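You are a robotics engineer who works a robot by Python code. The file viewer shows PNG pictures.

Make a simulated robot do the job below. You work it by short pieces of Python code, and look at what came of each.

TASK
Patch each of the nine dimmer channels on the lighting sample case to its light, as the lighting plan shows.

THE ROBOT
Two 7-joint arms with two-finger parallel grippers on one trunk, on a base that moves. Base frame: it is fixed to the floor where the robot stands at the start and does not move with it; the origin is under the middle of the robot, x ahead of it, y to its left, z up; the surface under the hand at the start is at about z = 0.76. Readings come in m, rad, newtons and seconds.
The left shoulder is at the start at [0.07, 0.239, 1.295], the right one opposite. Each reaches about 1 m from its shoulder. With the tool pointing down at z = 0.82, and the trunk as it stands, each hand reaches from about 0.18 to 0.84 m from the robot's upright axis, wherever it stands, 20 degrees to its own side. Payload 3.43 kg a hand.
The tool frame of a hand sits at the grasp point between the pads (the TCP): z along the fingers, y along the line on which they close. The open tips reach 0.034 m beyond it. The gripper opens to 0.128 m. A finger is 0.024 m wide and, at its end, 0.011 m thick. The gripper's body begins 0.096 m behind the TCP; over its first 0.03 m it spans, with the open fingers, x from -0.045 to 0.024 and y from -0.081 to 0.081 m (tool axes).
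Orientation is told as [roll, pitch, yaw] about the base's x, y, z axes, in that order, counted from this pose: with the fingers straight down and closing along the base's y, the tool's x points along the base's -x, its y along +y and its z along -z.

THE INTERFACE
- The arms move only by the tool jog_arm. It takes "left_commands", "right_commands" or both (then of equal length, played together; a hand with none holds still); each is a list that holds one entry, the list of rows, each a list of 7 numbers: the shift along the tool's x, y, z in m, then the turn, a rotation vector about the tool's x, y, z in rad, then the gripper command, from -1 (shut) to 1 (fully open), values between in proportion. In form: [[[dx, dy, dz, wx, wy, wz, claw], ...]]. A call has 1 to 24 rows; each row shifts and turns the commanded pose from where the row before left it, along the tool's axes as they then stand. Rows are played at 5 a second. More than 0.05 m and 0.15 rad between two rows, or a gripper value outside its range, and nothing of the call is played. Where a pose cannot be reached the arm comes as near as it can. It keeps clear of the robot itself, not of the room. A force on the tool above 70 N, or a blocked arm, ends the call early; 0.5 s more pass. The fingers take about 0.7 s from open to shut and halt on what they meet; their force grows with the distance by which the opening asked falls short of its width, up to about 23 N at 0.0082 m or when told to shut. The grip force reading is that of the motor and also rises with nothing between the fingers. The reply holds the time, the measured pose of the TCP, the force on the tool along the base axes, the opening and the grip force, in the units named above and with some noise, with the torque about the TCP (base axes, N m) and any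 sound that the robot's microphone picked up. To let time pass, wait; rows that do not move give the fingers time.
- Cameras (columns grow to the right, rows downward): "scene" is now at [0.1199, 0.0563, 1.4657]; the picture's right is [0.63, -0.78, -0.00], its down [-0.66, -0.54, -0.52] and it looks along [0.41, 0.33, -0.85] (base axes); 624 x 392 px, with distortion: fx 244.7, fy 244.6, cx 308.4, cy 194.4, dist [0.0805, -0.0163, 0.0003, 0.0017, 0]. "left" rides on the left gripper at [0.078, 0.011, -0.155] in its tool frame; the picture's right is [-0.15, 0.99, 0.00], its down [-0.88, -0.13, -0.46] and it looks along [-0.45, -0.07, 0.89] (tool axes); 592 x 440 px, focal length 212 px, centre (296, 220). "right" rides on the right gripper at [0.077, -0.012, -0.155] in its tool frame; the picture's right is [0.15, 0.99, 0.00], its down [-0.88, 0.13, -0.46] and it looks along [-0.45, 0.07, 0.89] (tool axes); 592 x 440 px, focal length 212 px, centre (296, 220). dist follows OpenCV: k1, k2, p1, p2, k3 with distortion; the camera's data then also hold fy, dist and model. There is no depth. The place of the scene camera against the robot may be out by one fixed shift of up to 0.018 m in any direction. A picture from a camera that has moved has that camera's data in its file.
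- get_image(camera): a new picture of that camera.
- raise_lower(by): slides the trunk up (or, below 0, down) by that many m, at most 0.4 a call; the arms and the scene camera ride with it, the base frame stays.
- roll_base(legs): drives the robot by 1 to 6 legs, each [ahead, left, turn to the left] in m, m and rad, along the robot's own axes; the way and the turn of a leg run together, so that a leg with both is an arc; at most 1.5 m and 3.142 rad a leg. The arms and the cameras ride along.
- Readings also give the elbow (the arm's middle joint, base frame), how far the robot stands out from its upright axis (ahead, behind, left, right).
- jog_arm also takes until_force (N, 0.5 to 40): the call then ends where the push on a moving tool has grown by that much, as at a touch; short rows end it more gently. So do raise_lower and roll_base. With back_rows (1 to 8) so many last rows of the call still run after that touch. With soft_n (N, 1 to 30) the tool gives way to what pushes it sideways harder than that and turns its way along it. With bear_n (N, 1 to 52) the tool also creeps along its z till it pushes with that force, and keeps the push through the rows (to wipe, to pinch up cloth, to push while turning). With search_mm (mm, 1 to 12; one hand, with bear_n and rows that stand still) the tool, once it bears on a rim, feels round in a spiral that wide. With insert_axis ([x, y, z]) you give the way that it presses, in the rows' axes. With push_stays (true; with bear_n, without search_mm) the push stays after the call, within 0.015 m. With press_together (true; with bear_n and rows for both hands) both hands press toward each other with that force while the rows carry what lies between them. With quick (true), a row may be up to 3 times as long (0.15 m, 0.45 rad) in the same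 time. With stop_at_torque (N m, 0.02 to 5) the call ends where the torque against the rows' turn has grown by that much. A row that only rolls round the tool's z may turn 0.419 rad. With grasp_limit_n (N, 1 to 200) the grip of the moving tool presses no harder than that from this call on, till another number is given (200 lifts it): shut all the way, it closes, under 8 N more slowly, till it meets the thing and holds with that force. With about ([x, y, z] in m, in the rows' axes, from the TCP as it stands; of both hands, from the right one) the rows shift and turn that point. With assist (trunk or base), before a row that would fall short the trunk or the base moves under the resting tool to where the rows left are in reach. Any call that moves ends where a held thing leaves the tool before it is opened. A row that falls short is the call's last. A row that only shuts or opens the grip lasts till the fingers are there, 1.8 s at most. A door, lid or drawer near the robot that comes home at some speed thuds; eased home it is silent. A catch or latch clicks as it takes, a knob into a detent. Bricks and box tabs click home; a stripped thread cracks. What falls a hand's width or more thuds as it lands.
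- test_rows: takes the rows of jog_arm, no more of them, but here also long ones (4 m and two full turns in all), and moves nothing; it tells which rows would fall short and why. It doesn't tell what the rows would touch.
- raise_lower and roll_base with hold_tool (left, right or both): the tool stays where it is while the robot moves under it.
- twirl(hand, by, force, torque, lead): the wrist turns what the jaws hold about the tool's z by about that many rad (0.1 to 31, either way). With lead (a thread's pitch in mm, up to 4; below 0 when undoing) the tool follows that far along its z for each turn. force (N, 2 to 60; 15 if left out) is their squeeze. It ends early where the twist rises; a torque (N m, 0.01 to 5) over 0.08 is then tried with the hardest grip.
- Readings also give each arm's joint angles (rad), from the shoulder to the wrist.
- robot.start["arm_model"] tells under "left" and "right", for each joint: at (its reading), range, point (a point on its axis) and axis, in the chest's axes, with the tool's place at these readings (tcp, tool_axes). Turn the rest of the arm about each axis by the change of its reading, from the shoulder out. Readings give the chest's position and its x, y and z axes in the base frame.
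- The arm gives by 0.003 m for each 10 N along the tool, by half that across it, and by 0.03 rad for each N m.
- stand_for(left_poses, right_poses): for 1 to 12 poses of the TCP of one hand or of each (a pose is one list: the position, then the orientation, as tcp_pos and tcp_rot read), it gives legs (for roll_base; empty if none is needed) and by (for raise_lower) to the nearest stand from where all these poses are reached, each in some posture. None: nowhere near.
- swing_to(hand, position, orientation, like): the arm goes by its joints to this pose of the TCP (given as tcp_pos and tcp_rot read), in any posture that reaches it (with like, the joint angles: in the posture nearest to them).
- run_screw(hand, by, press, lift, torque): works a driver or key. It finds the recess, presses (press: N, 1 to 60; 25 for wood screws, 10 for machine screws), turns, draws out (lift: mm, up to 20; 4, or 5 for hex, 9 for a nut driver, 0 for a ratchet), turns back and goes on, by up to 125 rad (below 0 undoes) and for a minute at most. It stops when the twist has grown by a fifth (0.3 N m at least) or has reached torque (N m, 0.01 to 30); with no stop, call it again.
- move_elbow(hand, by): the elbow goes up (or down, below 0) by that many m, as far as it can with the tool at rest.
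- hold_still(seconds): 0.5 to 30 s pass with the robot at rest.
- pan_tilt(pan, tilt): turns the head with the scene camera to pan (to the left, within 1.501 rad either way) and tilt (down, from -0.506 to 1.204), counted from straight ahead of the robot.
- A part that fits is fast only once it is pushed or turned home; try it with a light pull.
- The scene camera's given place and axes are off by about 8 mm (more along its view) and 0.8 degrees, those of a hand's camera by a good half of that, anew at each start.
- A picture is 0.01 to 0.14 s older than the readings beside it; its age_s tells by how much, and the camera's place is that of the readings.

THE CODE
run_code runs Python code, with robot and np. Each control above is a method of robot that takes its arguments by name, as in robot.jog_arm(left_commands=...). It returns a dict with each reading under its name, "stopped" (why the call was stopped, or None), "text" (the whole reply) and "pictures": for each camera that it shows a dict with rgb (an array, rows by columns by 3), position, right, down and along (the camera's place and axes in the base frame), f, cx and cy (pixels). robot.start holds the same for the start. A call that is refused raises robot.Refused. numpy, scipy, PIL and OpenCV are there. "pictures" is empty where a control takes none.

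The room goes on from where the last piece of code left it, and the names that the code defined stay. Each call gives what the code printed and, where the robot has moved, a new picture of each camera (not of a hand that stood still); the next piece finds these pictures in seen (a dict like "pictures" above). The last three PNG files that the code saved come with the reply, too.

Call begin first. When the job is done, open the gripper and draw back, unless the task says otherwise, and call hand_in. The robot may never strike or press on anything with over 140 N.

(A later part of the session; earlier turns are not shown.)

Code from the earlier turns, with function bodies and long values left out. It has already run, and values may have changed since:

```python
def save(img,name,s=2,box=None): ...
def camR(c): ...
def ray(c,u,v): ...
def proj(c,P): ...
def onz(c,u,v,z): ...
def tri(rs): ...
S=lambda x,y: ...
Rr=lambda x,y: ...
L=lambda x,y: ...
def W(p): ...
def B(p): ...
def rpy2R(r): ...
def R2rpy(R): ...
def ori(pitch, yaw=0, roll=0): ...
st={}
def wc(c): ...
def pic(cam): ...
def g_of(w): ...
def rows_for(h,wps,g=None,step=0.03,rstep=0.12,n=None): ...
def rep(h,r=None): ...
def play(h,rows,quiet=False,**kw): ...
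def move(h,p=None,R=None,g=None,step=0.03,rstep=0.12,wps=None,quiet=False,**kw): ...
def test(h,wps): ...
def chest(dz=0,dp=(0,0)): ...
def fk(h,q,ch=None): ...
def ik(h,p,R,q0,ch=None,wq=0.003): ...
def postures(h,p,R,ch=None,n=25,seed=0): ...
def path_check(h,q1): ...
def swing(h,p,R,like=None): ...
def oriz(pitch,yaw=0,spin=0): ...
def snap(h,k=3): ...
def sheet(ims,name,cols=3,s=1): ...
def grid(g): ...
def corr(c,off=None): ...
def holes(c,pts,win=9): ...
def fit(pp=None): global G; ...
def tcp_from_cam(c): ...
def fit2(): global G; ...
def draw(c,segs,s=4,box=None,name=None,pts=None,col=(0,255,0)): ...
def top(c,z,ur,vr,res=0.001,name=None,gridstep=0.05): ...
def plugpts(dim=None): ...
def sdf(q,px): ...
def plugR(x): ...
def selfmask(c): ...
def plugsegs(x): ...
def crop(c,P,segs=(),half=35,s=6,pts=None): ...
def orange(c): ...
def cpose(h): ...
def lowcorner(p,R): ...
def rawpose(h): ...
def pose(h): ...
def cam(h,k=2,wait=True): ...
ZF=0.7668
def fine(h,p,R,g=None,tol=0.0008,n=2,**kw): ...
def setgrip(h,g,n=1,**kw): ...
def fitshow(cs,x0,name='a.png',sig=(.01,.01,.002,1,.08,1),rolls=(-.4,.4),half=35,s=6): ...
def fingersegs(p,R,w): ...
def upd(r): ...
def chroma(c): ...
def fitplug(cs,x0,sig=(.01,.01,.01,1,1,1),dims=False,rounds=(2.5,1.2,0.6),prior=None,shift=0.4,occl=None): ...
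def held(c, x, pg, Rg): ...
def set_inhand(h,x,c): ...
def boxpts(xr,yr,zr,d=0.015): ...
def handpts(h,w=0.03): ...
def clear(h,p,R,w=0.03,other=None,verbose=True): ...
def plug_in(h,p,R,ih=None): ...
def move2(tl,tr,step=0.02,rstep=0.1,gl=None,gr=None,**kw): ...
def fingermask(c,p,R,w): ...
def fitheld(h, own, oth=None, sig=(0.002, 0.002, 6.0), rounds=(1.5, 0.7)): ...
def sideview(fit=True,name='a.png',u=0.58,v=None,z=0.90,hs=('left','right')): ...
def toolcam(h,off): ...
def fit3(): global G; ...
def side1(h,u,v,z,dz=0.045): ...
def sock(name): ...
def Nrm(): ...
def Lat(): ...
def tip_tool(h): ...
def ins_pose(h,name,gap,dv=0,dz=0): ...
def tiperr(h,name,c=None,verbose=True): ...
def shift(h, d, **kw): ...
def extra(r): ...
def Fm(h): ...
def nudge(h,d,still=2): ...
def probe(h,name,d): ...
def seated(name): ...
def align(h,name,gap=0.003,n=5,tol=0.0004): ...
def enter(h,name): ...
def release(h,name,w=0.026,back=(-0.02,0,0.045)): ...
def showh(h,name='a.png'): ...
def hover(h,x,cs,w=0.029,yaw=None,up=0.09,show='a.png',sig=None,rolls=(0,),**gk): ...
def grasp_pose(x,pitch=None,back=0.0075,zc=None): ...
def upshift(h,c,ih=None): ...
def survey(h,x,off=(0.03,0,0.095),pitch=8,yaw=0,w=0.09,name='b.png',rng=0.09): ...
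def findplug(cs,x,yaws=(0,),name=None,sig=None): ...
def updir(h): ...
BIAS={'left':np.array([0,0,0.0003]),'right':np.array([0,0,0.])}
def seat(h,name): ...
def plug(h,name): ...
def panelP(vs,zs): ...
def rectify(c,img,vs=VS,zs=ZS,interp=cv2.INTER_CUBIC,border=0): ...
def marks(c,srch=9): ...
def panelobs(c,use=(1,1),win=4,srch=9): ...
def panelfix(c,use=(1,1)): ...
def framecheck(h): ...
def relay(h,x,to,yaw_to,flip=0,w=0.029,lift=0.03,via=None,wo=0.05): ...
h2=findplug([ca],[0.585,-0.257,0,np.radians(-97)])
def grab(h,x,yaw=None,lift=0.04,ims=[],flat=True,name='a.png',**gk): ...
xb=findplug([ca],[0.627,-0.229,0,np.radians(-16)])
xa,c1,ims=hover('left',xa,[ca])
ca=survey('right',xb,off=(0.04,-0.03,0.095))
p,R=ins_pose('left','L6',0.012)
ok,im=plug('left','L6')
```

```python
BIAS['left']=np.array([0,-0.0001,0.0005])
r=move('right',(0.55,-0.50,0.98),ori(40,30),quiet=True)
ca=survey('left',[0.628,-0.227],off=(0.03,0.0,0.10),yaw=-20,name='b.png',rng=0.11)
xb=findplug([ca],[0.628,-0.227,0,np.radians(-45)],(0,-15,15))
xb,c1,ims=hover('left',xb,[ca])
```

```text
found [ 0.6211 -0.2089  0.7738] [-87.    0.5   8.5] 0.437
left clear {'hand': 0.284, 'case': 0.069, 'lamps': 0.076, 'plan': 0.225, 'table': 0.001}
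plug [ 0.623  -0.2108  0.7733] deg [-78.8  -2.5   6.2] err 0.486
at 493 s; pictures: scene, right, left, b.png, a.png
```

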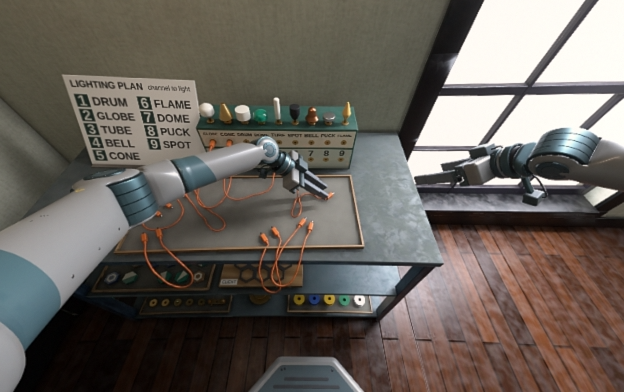

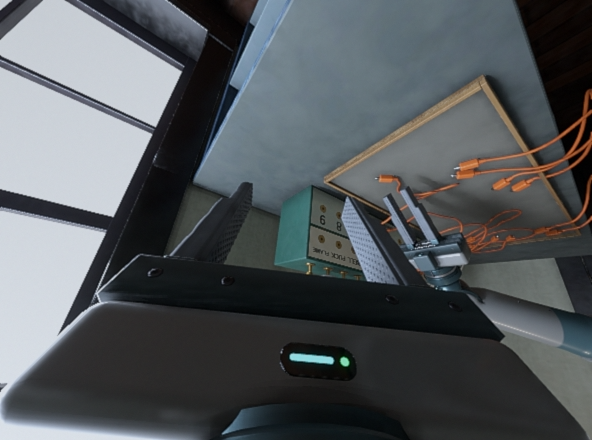

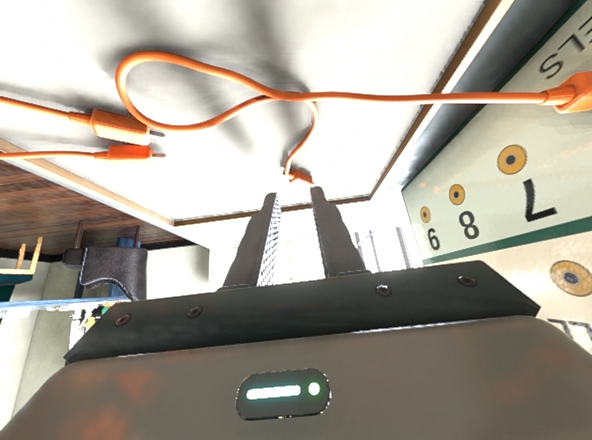

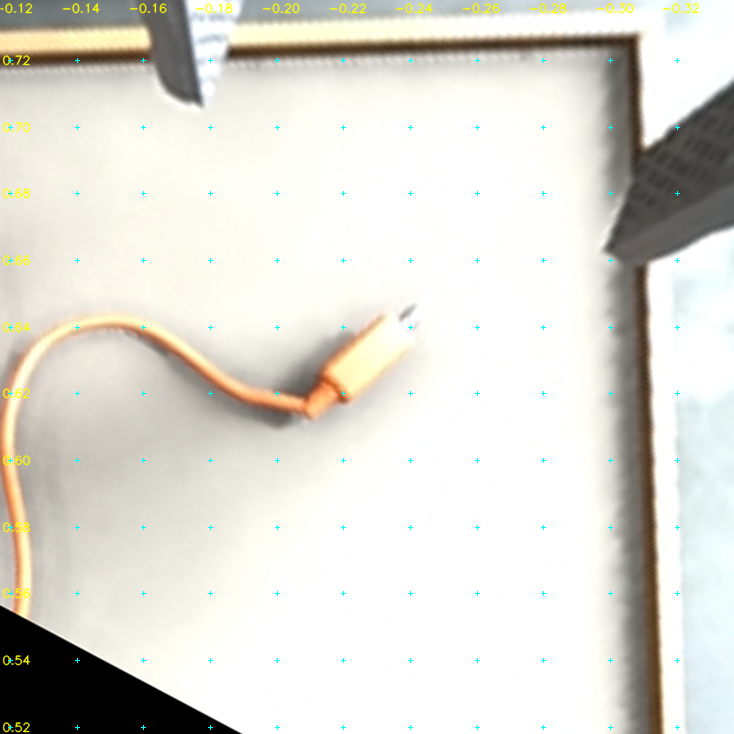

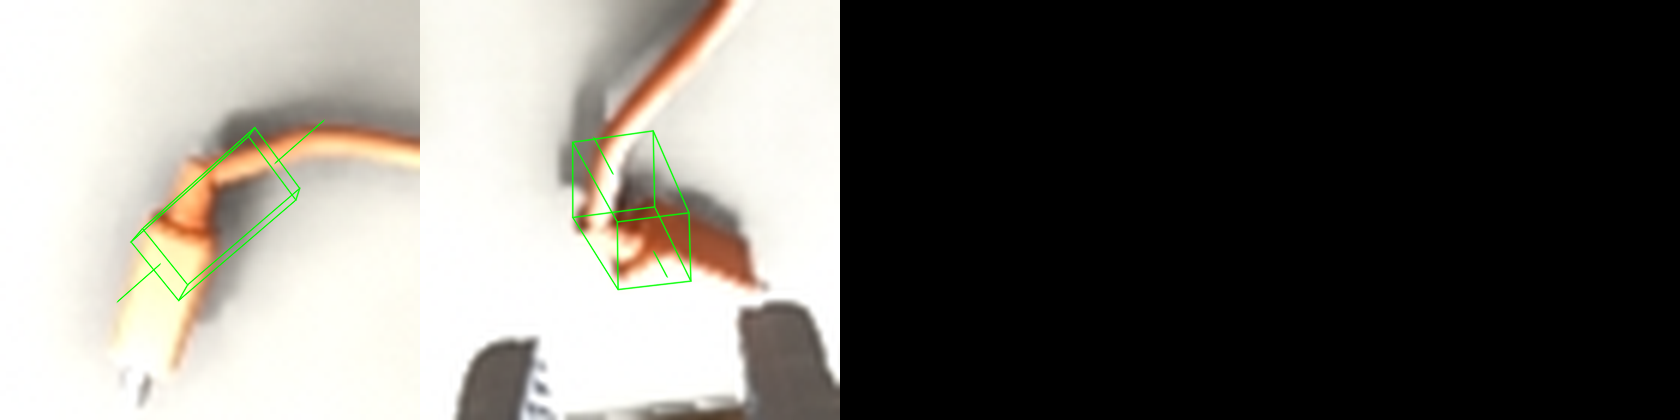

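```python
p,R=pose('left')
r=move('left',wps=[(p+[0,0,0.12],R),((0.55,0.15,1.02),ori(40,-30))],quiet=True)
ca=survey('right',[0.63,-0.227],off=(0.04,0.0,0.09),yaw=-10,name='b.png',rng=0.08)
xb=findplug([ca],[0.63,-0.227,0,np.radians(-42)],(0,))
xb,c1,ims=hover('right',xb,[ca])
```

```text
found [ 0.6289 -0.2268  0.7745] [-50.3   0.    2.1] 0.177
right clear {'hand': 0.144, 'case': 0.113, 'lamps': 0.122, 'plan': 0.337, 'table': 0.001}
plug [ 0.6286 -0.2264  0.7721] deg [-50.3  -1.4   4.4] err 0.312
at 503 s; pictures: scene, right, left, b.png, a.png
```

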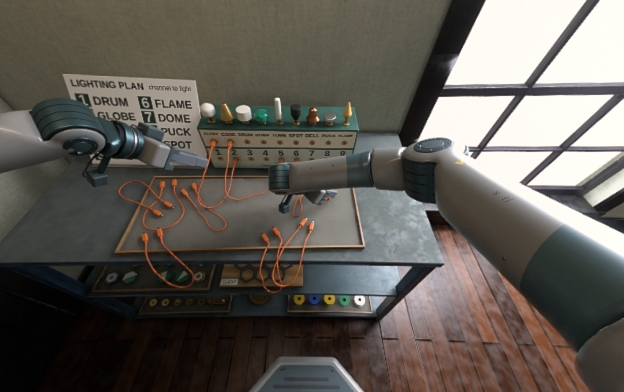

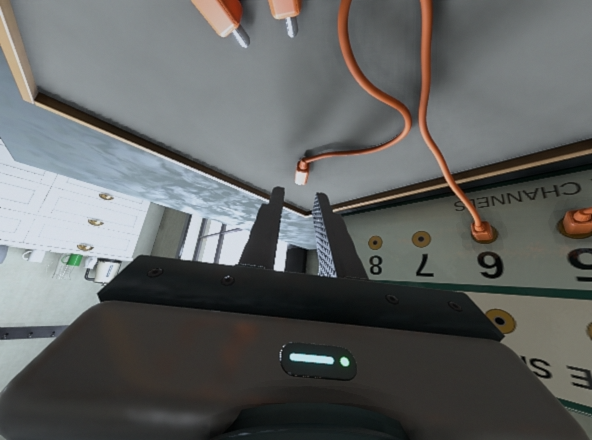

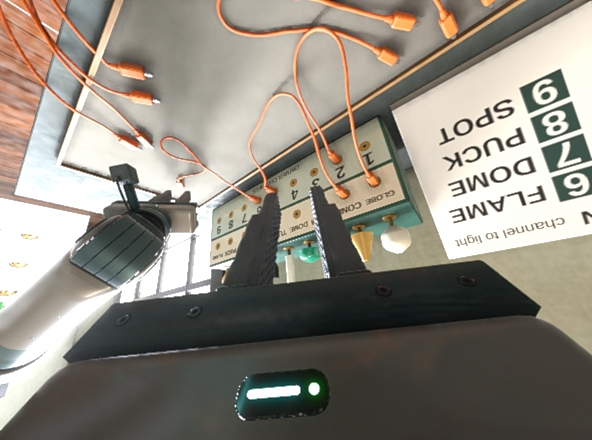

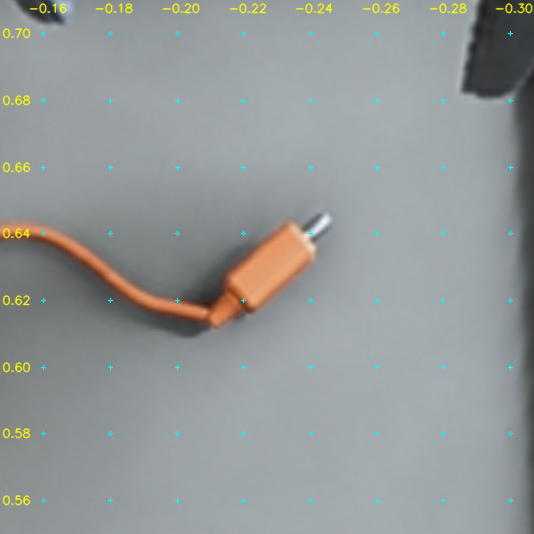

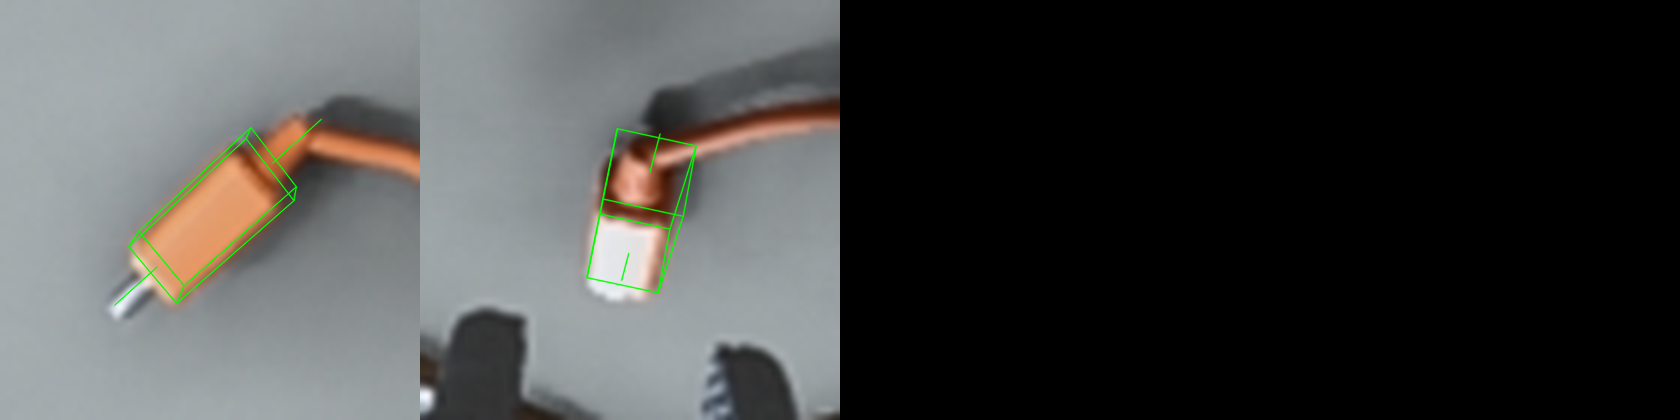

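```python
xb=np.array([0.6294,-0.2273,0.7745,np.radians(-49.5),0,0])
c4=grab('right',xb,ims=ims,name='b.png')
p,R=ins_pose('right','U9',0.012); clear('right',p,R)
r=move('right',wps=[(p+[-0.06,0.02,0.0],R),(p,R)],step=0.012,rstep=0.08,quiet=True)
ok,im=plug('right','U9'); sheet([im],'a.png',1)
if ok:
    r=release('right','U9'); print(r['stopped'])
    r=move('right',(0.60,-0.30,1.0),ori(30,0),quiet=True)
```

```text
at grasp [ 0.0009 -0.0015 -0.0001]
inhand right [0.0034 0.     0.0334] 45.12780469780252
width 0.0121 upshift 0.2
right clear {'hand': 0.315, 'case': 0.018, 'lamps': 0.025, 'plan': 0.437, 'table': 0.121}
 aligned [-2.7  0.3  0.6] iters 1 F [-0.5  0.1 -0.5]
 touch [2.7 0.1 0.2] F [-0.3 -0.3  0.1] True []
at 518 s; pictures: scene, right, b.png, a.png
```

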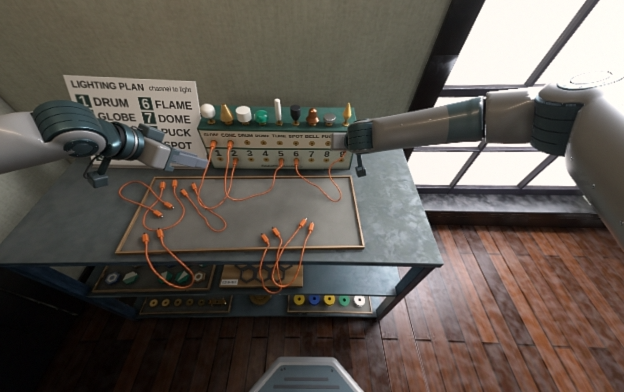

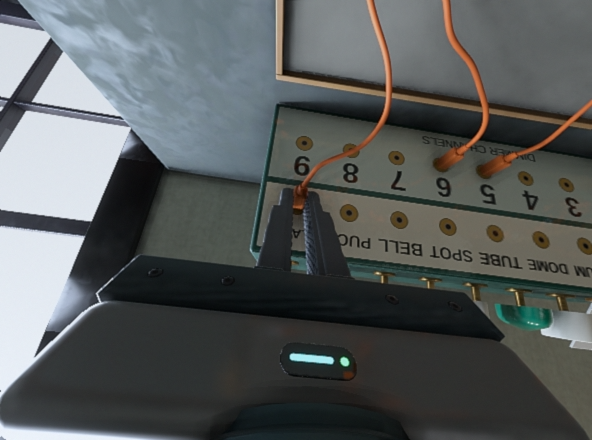

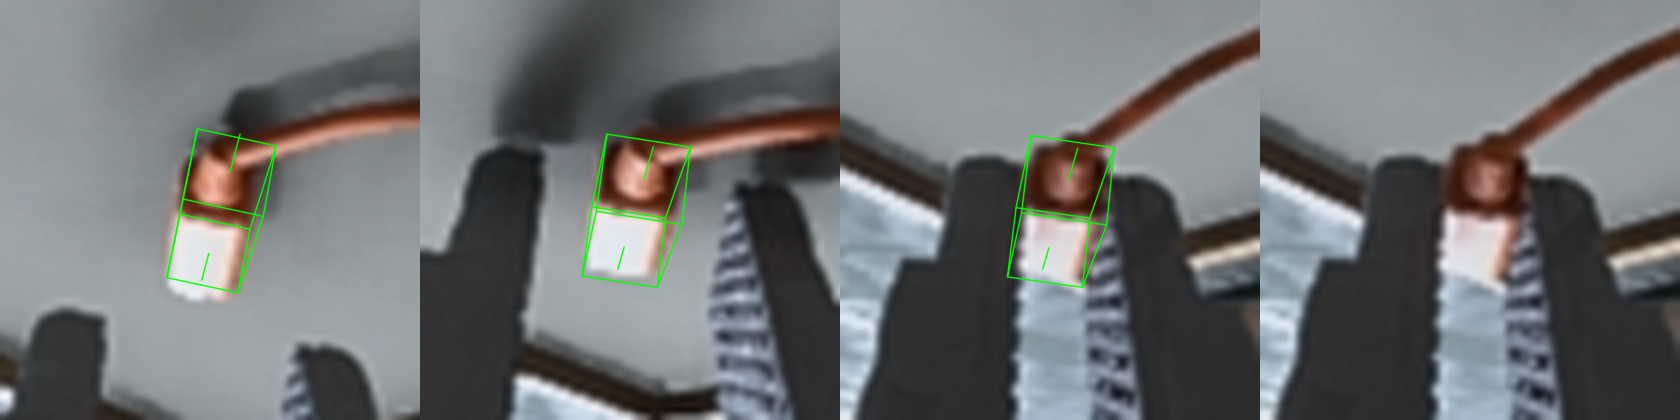

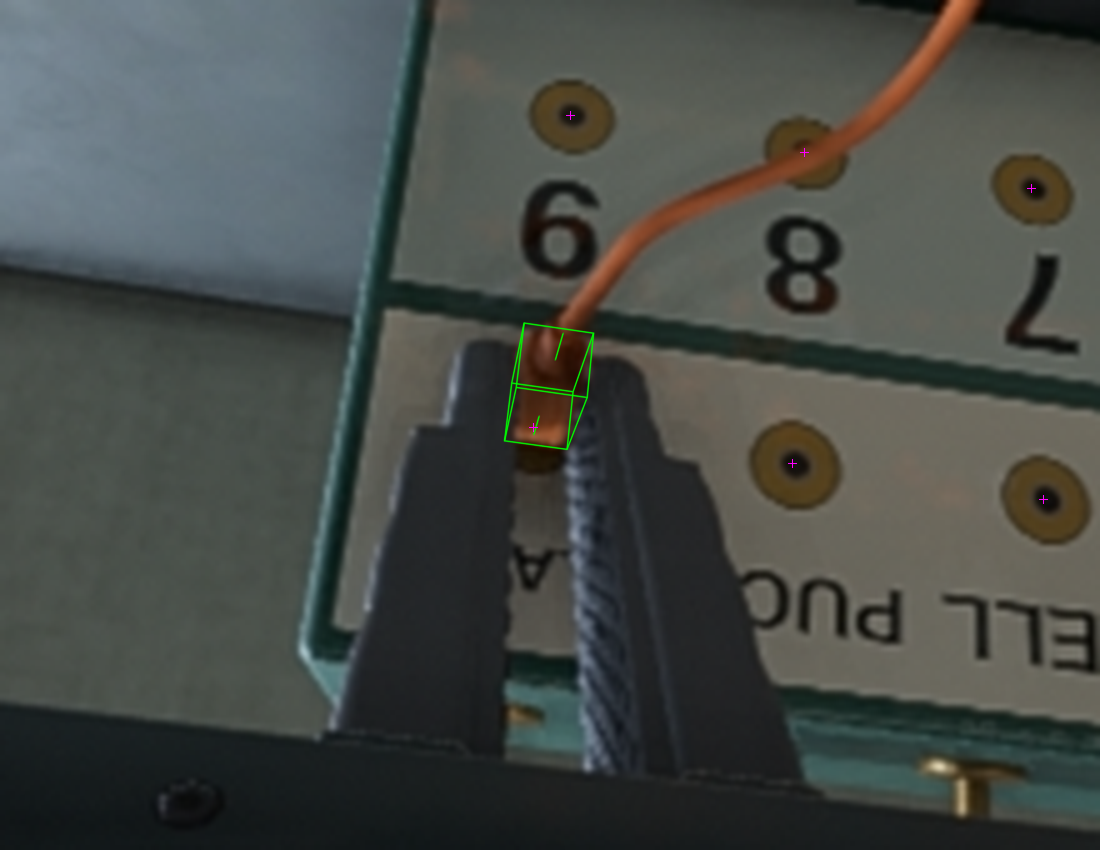

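```python
def enter(h,name):
    for k in range(4):
        r=shift(h,(0.011,0,0),step=0.001,until_force=5)
        e,c=tiperr(h,name,verbose=False); F=Fm(h); lat=np.hypot(F[1],F[2]); print(' touch',(e*1000).round(1),'F',F,bool(r['stopped']),[l for l in extra(r) if 'heard' in l])
        if e[0]>0.003 or (e[0]>0.0018 and lat<1.2): return True
        d=BIAS[h]-e; d[0]=0
        if lat>1.2: d[1:]=0.001*F[1:]/lat
        if np.abs(d).max()<0.0004: return False
        nudge(h,d,1)
    return False
ok=seat('right','U9'); im=showh('right')
if ok:
    r=release('right','U9'); print(r['stopped'])
    r=move('right',(0.60,-0.30,1.0),ori(30,0),quiet=True)
    ca=survey('right',[0.50,-0.13],off=(0.03,0.0,0.10),pitch=0,name='b.png',rng=0.13)
```

```text
pushed [9.5 0.1 0.1] [-17.2  -2.5   4.8]
 depth/force: 3.8/-6 4.4/-8 5.2/-9 8.2/-8[heard: snap] 9.4/-8 9.4/-12 9.5/-17 9.4/-11 9.5/-2 9.4/2 9.4/4 9.4/1
 snap True held True tip [9.4 0.2 0.2] [ 1.  -1.5  0.7]
None
at 537 s; pictures: scene, right, a.png, b.png
```

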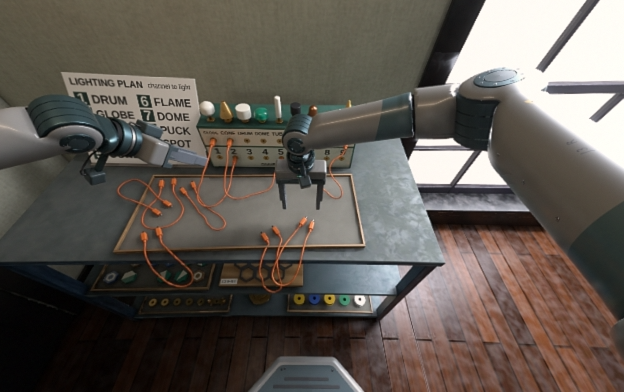

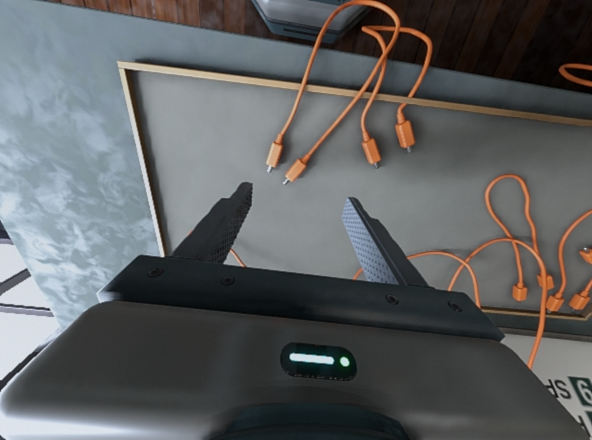

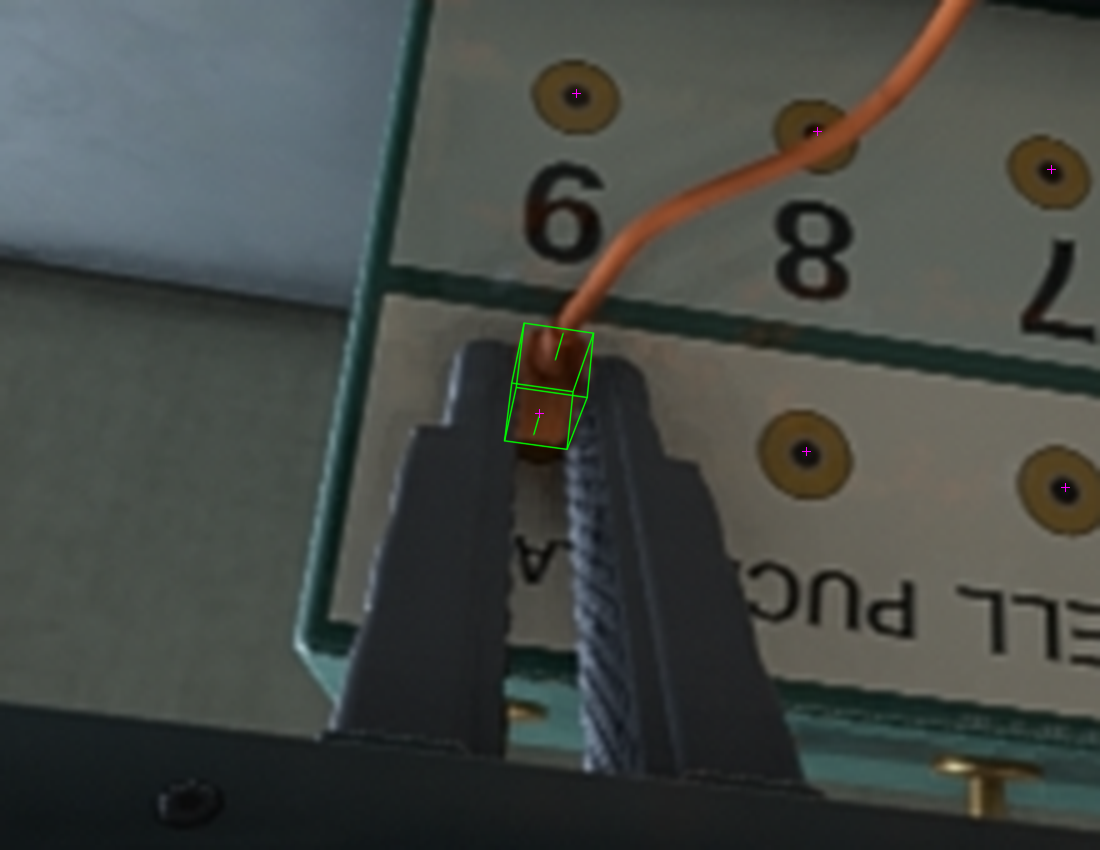

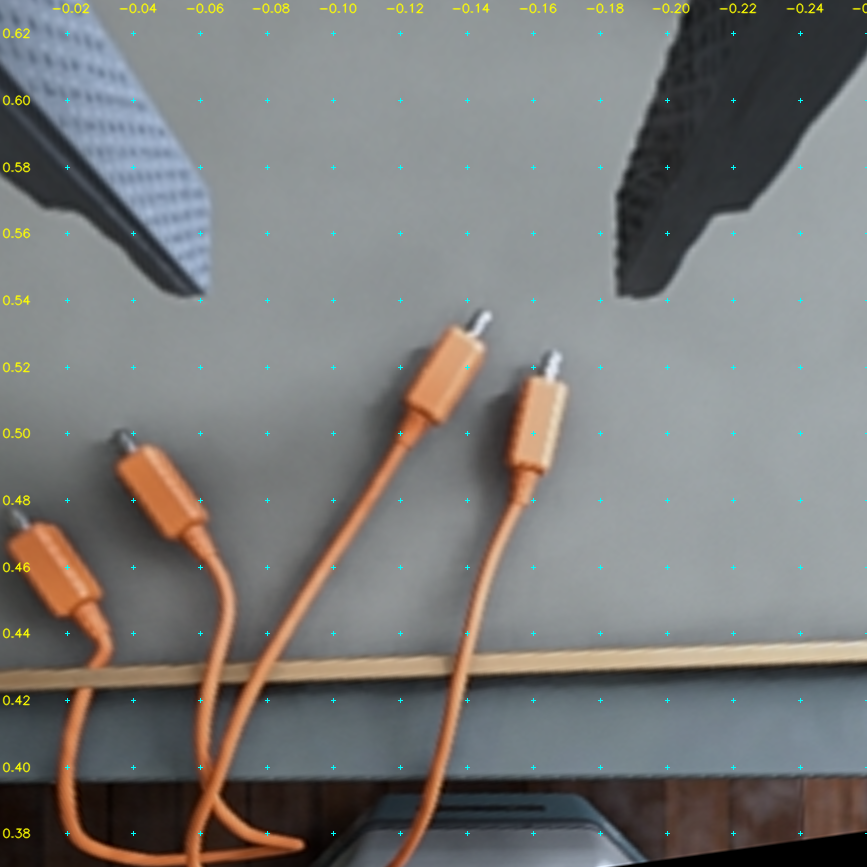

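```python
cb=survey('right',[0.50,-0.13],off=(0.03,-0.02,0.075),pitch=10,yaw=50,name=None)
xa=findplug([ca,cb],[0.517,-0.1335,0,np.radians(-32)],name='c.png'); xb=findplug([ca,cb],[0.502,-0.161,0,np.radians(-13)],name='b.png')
f1=findplug([ca,cb],[0.459,-0.016,0,np.radians(35)]); f2=findplug([ca,cb],[0.482,-0.048,0,np.radians(35)])
xb,c1,ims=hover('right',xb,[ca,cb],w=0.022)
```

```text
found [ 0.5146 -0.1322  0.7747] [-32.9   0.1  -0.7] 0.131
found [ 0.4996 -0.1598  0.7749] [-13.3   0.1   0.8] 0.149
found [ 0.4573 -0.0172  0.7757] [34.8 -0.1 -6.1] 0.18
found [ 0.4802 -0.0489  0.7754] [36.1 -0.1 -4. ] 0.172
right clear {'hand': 0.226, 'case': 0.254, 'lamps': 0.285, 'plan': 0.422, 'table': 0.001}
plug [ 0.4997 -0.16    0.7747] deg [-13.2  -0.5   1.5] err 0.15
at 543 s; pictures: scene, right, c.png, b.png, a.png
```

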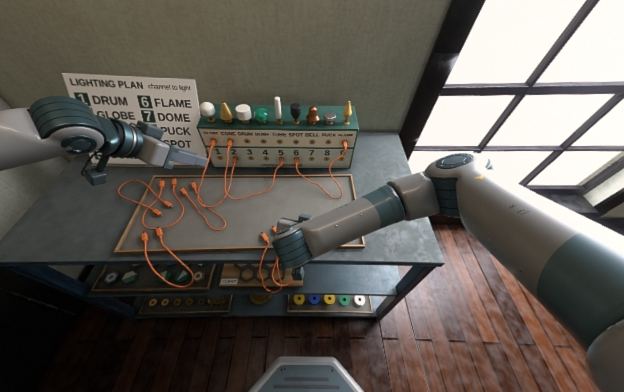

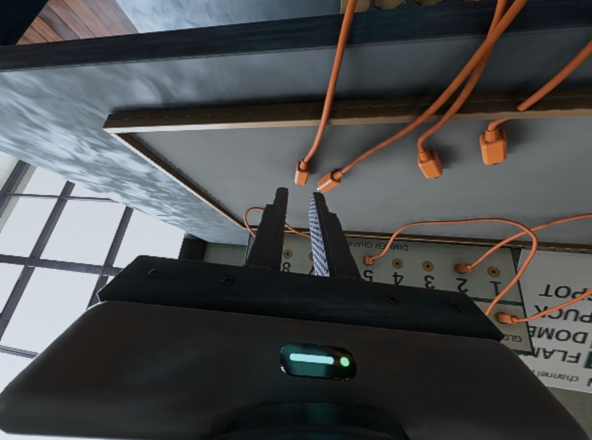

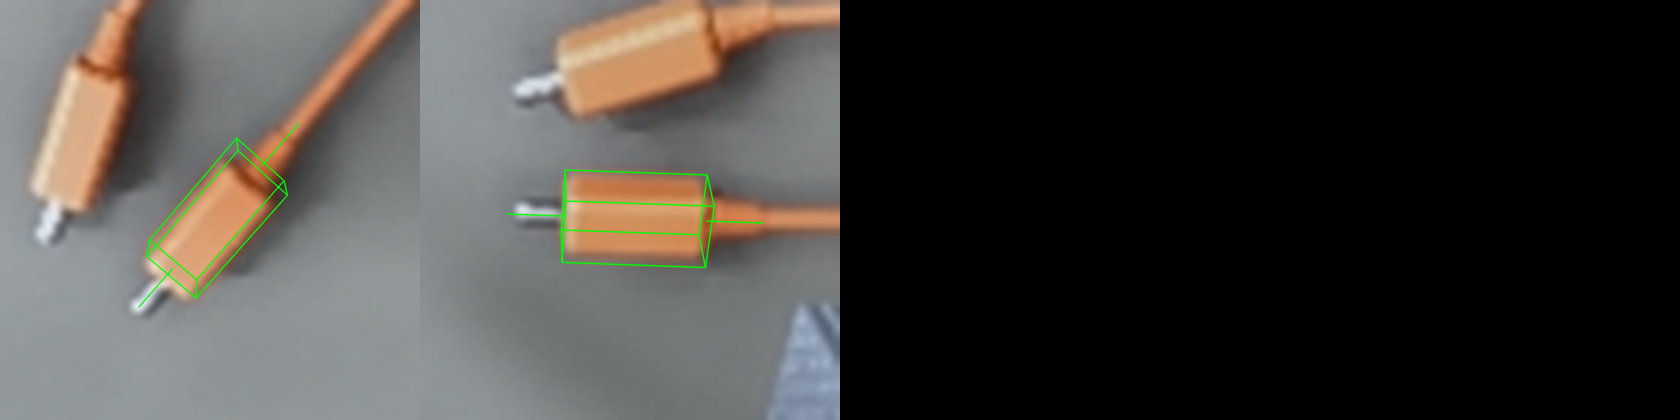

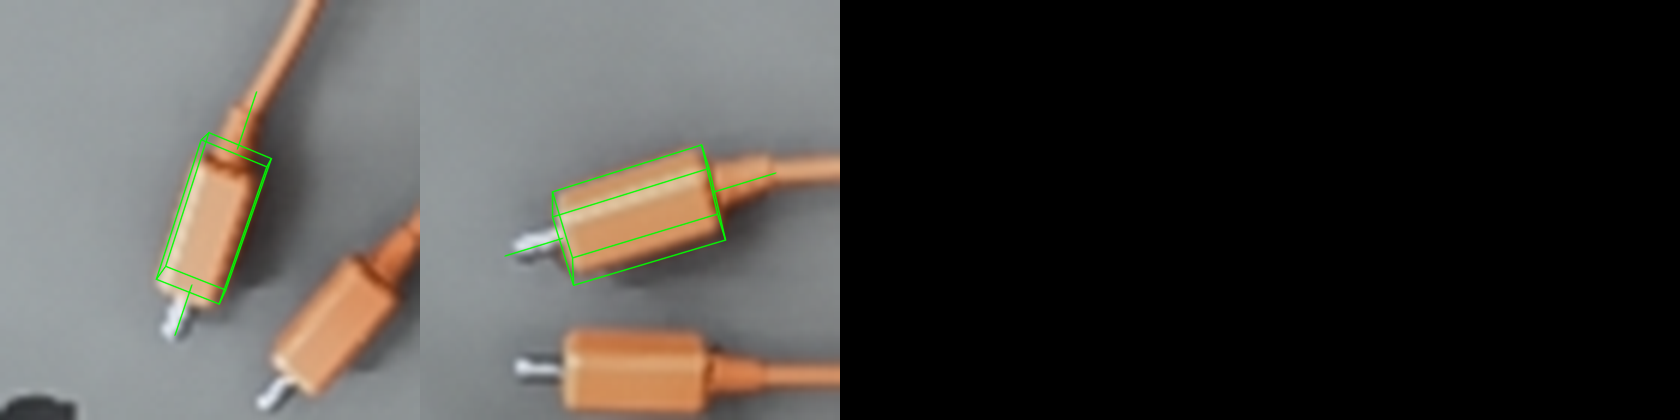

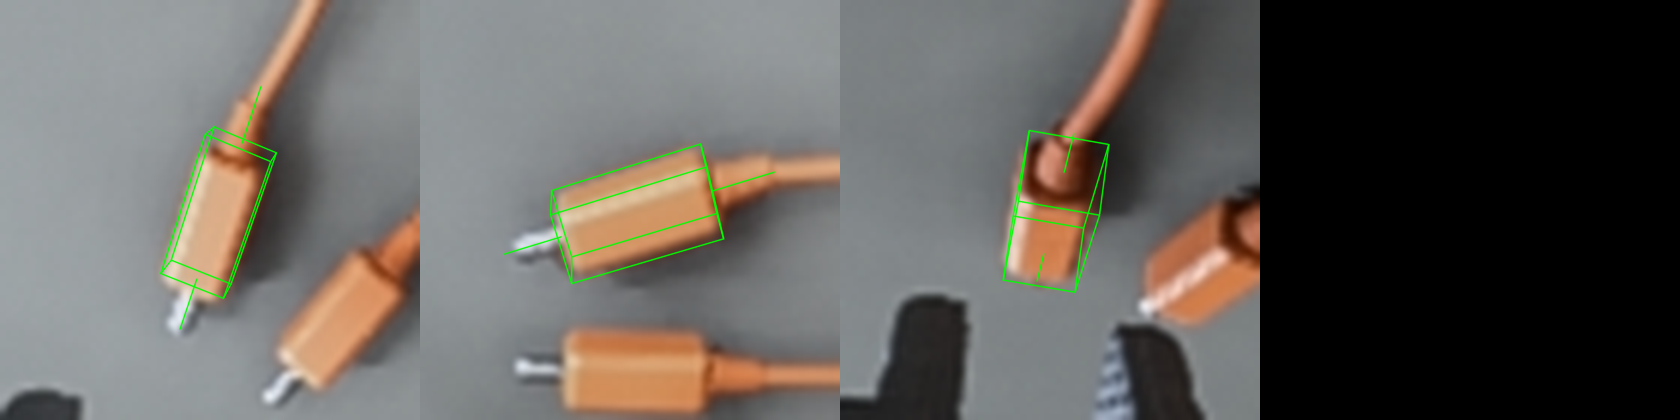

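```python
xg=xb.copy(); xg[1]-=0.0013
c4=grab('right',xg,ims=ims)
r=move('right',(0.54,-0.27,0.86),ori(45,45),step=0.012,rstep=0.08)
ca=cam('right'); im=top(ca,0.7745,(0.40,0.62),(-0.25,0.02),0.0004,'c.png',gridstep=.02)
cb=survey('left',[0.515,-0.132],off=(0.02,0.04,0.095),pitch=0,name='b.png')
```

```text
at grasp [-0.0011 -0.     -0.0003]
inhand right [0.0013 0.     0.0355] 45.14361740725917
width 0.012 upshift 0.4
right pos [ 0.5399 -0.2699  0.86  ] z [ 0.4939  0.5059 -0.7072] y [-0.7108  0.7034  0.0068] F [-0.9 -0.5 -0.3] w 0.0121 gf 23.1 elbow [ 0.352 -0.644  1.239]
at 556 s; pictures: scene, right, left, a.png, c.png, b.png
```

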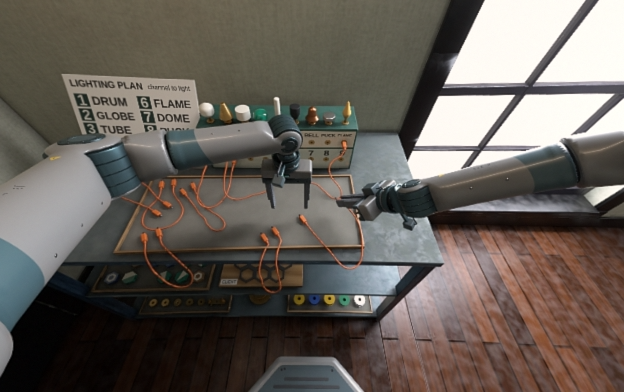

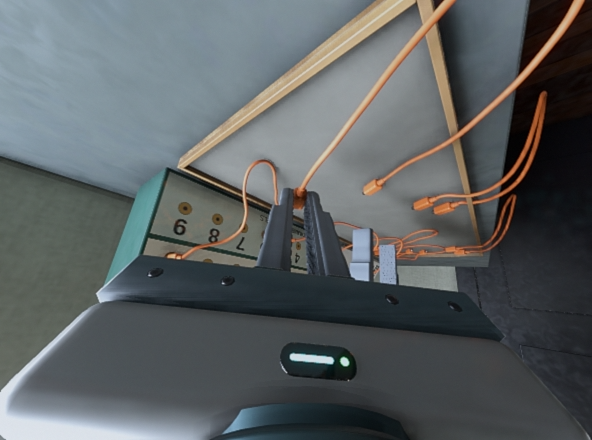

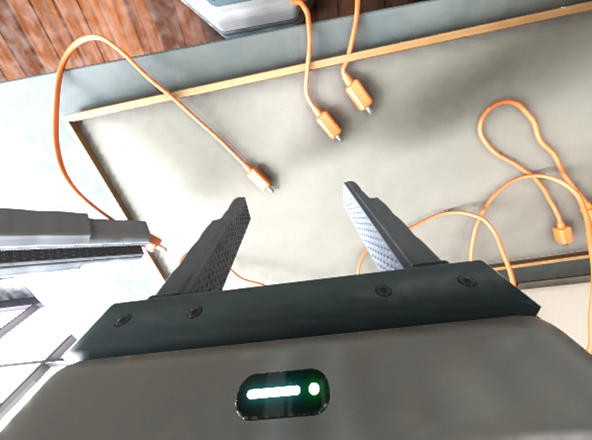

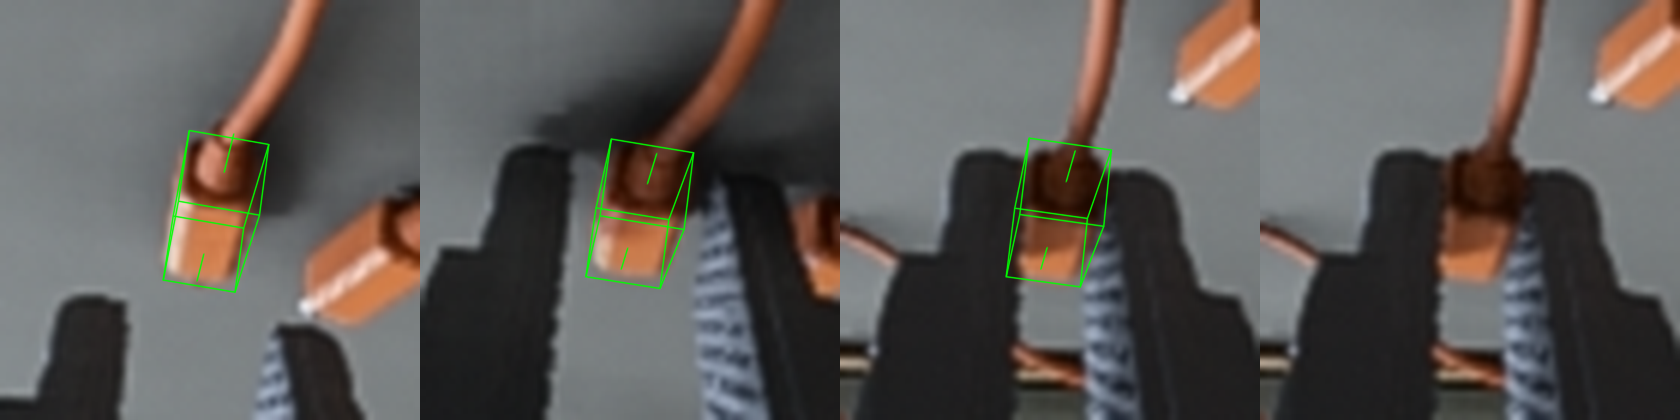

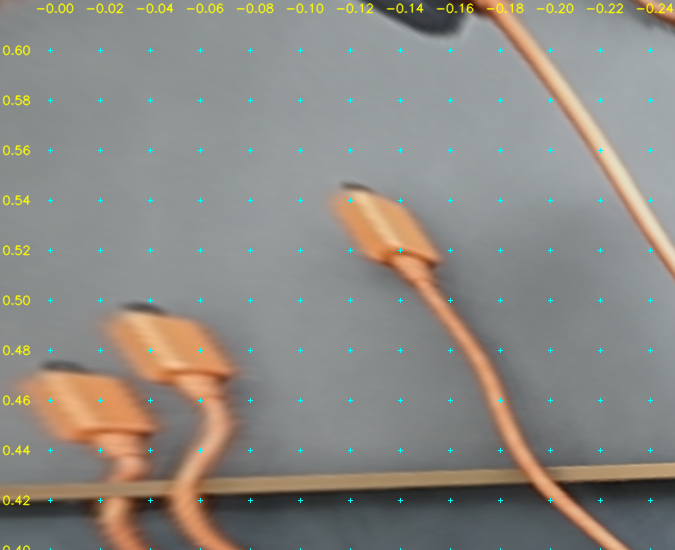

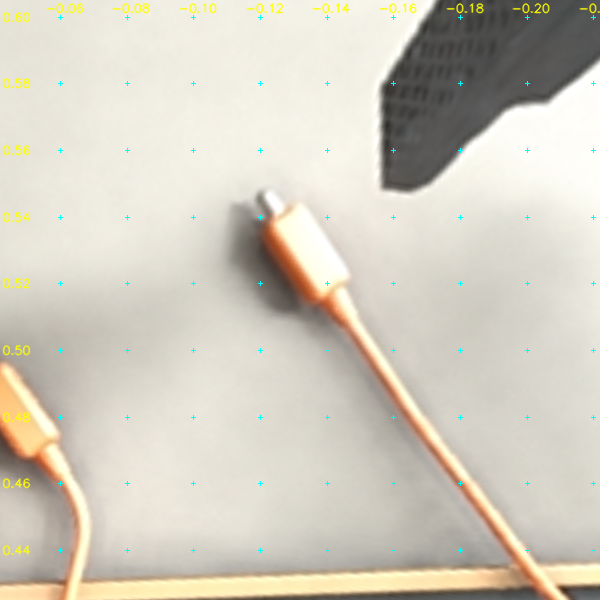

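```python
xa=findplug([ca,cb],[0.529,-0.133,0,np.radians(32)],name='c.png')
p,R=grasp_pose(xa); clear('left',p,R); print(test('left',[(p+[0,0,.09],R),(p,R)]))
for pr in((0.56,-0.29,0.87),(0.58,-0.30,0.88)):
    clear('left',p+[0,0,.03],R,other=(np.array(pr),ori(45,55))); clear('left',p+[0,0,.07],R,other=(np.array(pr),ori(45,55)))
```

```text
found [ 0.5262 -0.1329  0.7738] [ 39.6  -0.7 -14.8] 0.251
left clear {'hand': 0.003, 'case': 0.218, 'lamps': 0.243, 'plan': 0.417, 'table': 0.001}
every row is in reach
left clear {'hand': 0.024, 'case': 0.218, 'lamps': 0.24, 'plan': 0.417, 'table': 0.031}
left clear {'hand': 0.008, 'case': 0.218, 'lamps': 0.229, 'plan': 0.417, 'table': 0.071}
left clear {'hand': 0.029, 'case': 0.218, 'lamps': 0.24, 'plan': 0.417, 'table': 0.031}
left clear {'hand': 0.014, 'case': 0.218, 'lamps': 0.229, 'plan': 0.417, 'table': 0.071}
at 556 s; pictures: scene, c.png
```

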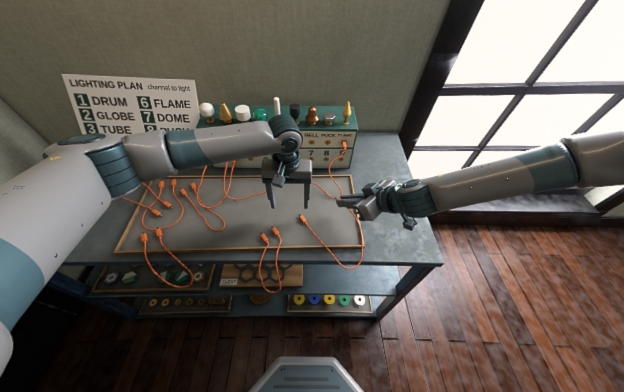

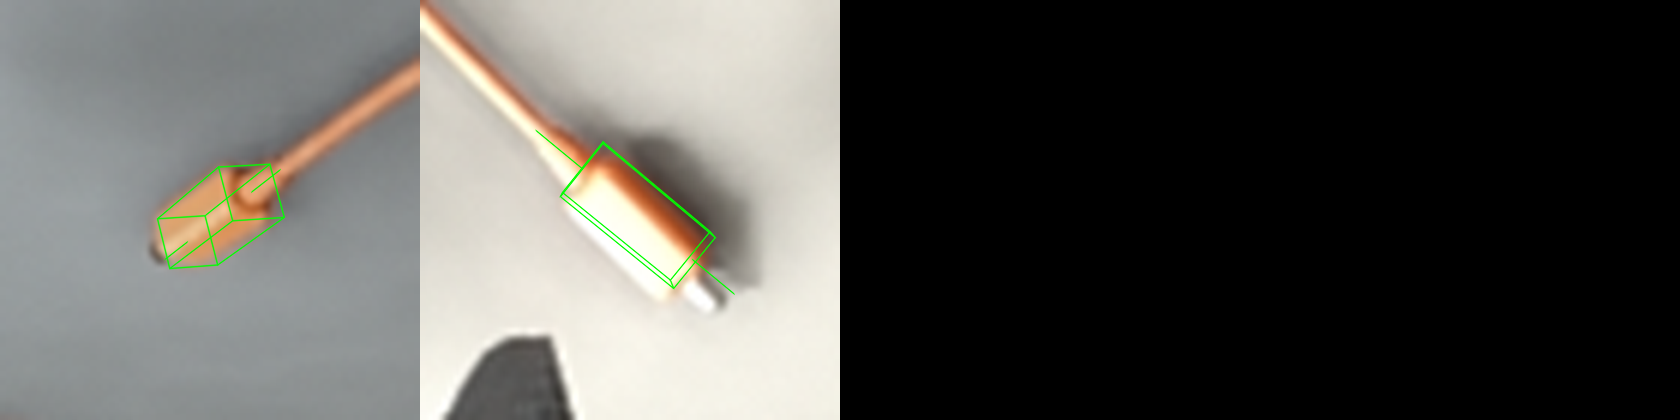

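```python
r=move('left',(0.56,0.02,0.98),ori(35,-50),quiet=True)
p,R=ins_pose('right','L9',0.012); clear('right',p,R)
r=move('right',wps=[(p+[-0.07,-0.045,0.03],R),(p+[-0.005,-0.045,0],R)],step=0.012,rstep=0.08,quiet=True)
c1=cam('right')
r=move('right',p,R,step=0.005,until_force=4)
c2=cam('right'); cl=cam('left',wait=False)
sheet([c1['rgb'][:300,100:500],c2['rgb'][:300,100:500]],'a.png',2,2)
im=crop(cl,sock('L9')+[-0.05,0,0.04],[],60,7); sheet([im],'b.png',1)
```

```text
right clear {'hand': 0.171, 'case': 0.021, 'lamps': 0.073, 'plan': 0.437, 'table': 0.041}
right pos [ 0.7149 -0.277   0.8375] z [ 0.7113  0.0058 -0.7028] y [-0.0098  1.     -0.0016] F [ 0.6 -1.  -0.3] w 0.012 gf 23.2 elbow [ 0.4   -0.527  1.19 ]
at 566 s; pictures: scene, right, left, a.png, b.png
```

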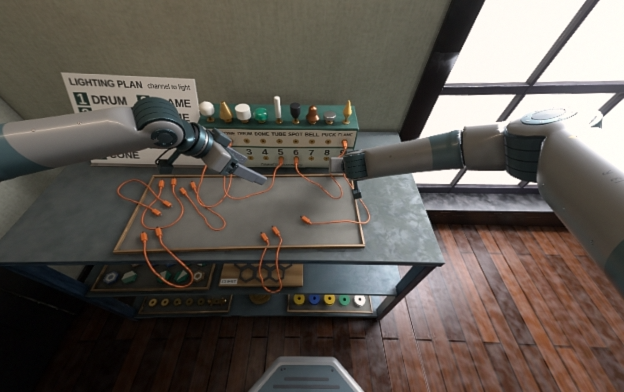

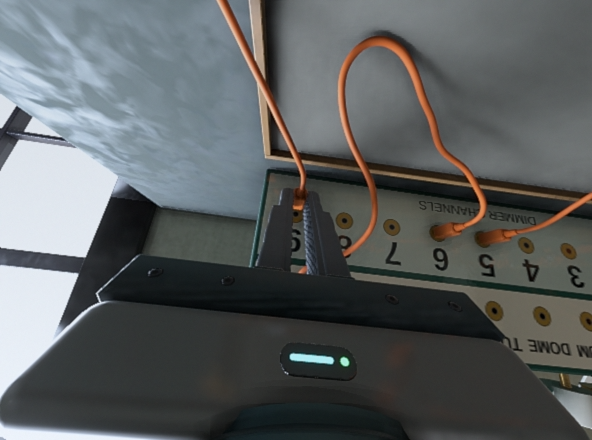

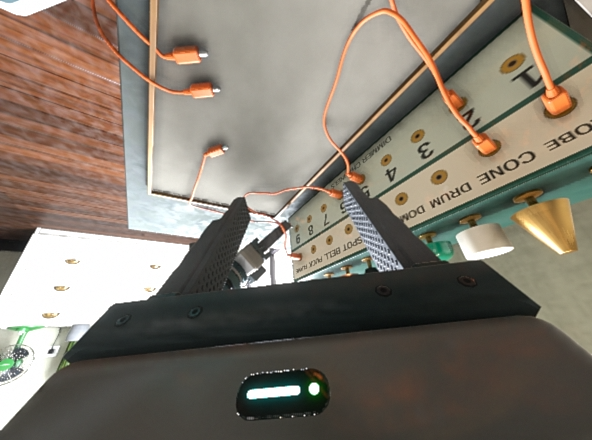

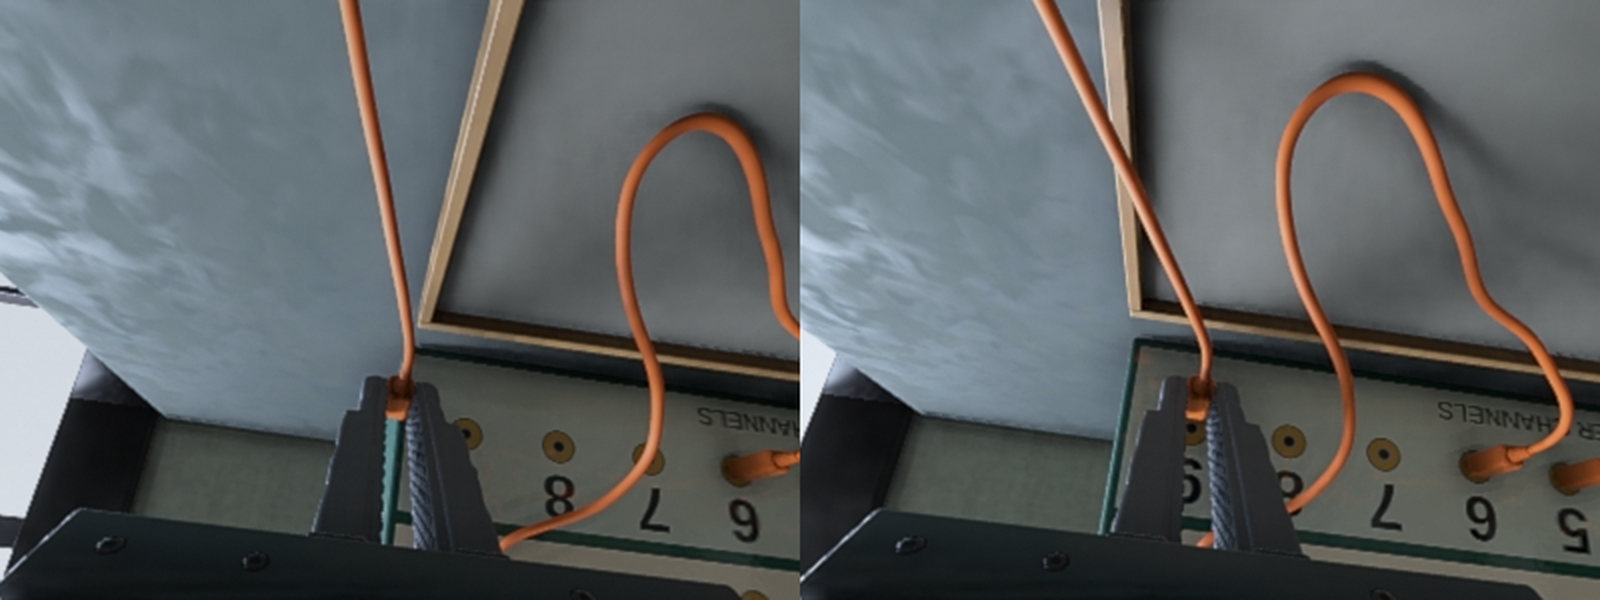

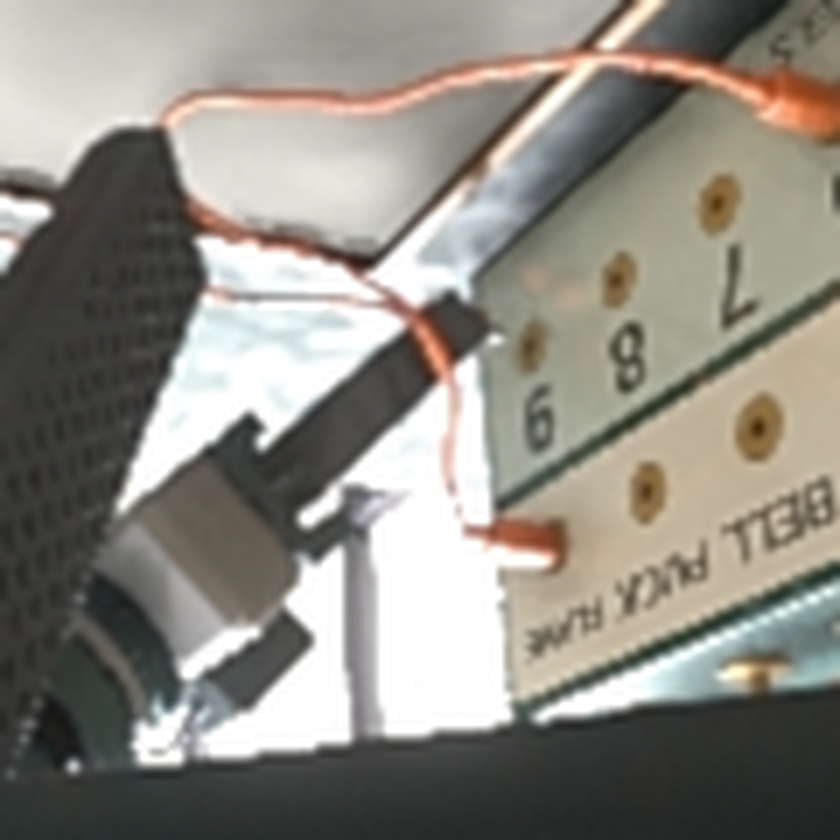

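```python
ok,im=plug('right','L9'); sheet([im],'a.png',1)
if ok:
    r=release('right','L9',back=(-0.025,0,0.025)); print(r['stopped'])
    p,R=pose('right'); r=move('right',wps=[(p+[-0.02,-0.03,0.015],R),(p+[-0.08,-0.03,0.10],R)],step=0.012,quiet=True)
    ca=survey('right',[0.52,-0.14],off=(0.05,-0.01,0.10),pitch=0,name='b.png',rng=0.1)
```

```text
aligned [-4.1  0.3  0.3] iters 2 F [ 0.2 -0.2  0.2]
 touch [3.2 0.2 0.6] F [ 0.1 -2.  -3. ] True []
 pushed [9.  0.1 0.6] [-14.9  -3.    0.4]
 depth/force: 2.8/-4 4.5/-8 7.6/-9 8.5/-8[heard: snap] 9.1/-12 9.0/-15 9.2/-8 9.2/2 9.3/6 9.4/0
 snap True held True tip [9.4 0.2 0.6] [ 0.5 -0.9 -2.3]
None
at 591 s; pictures: scene, right, a.png, b.png
```

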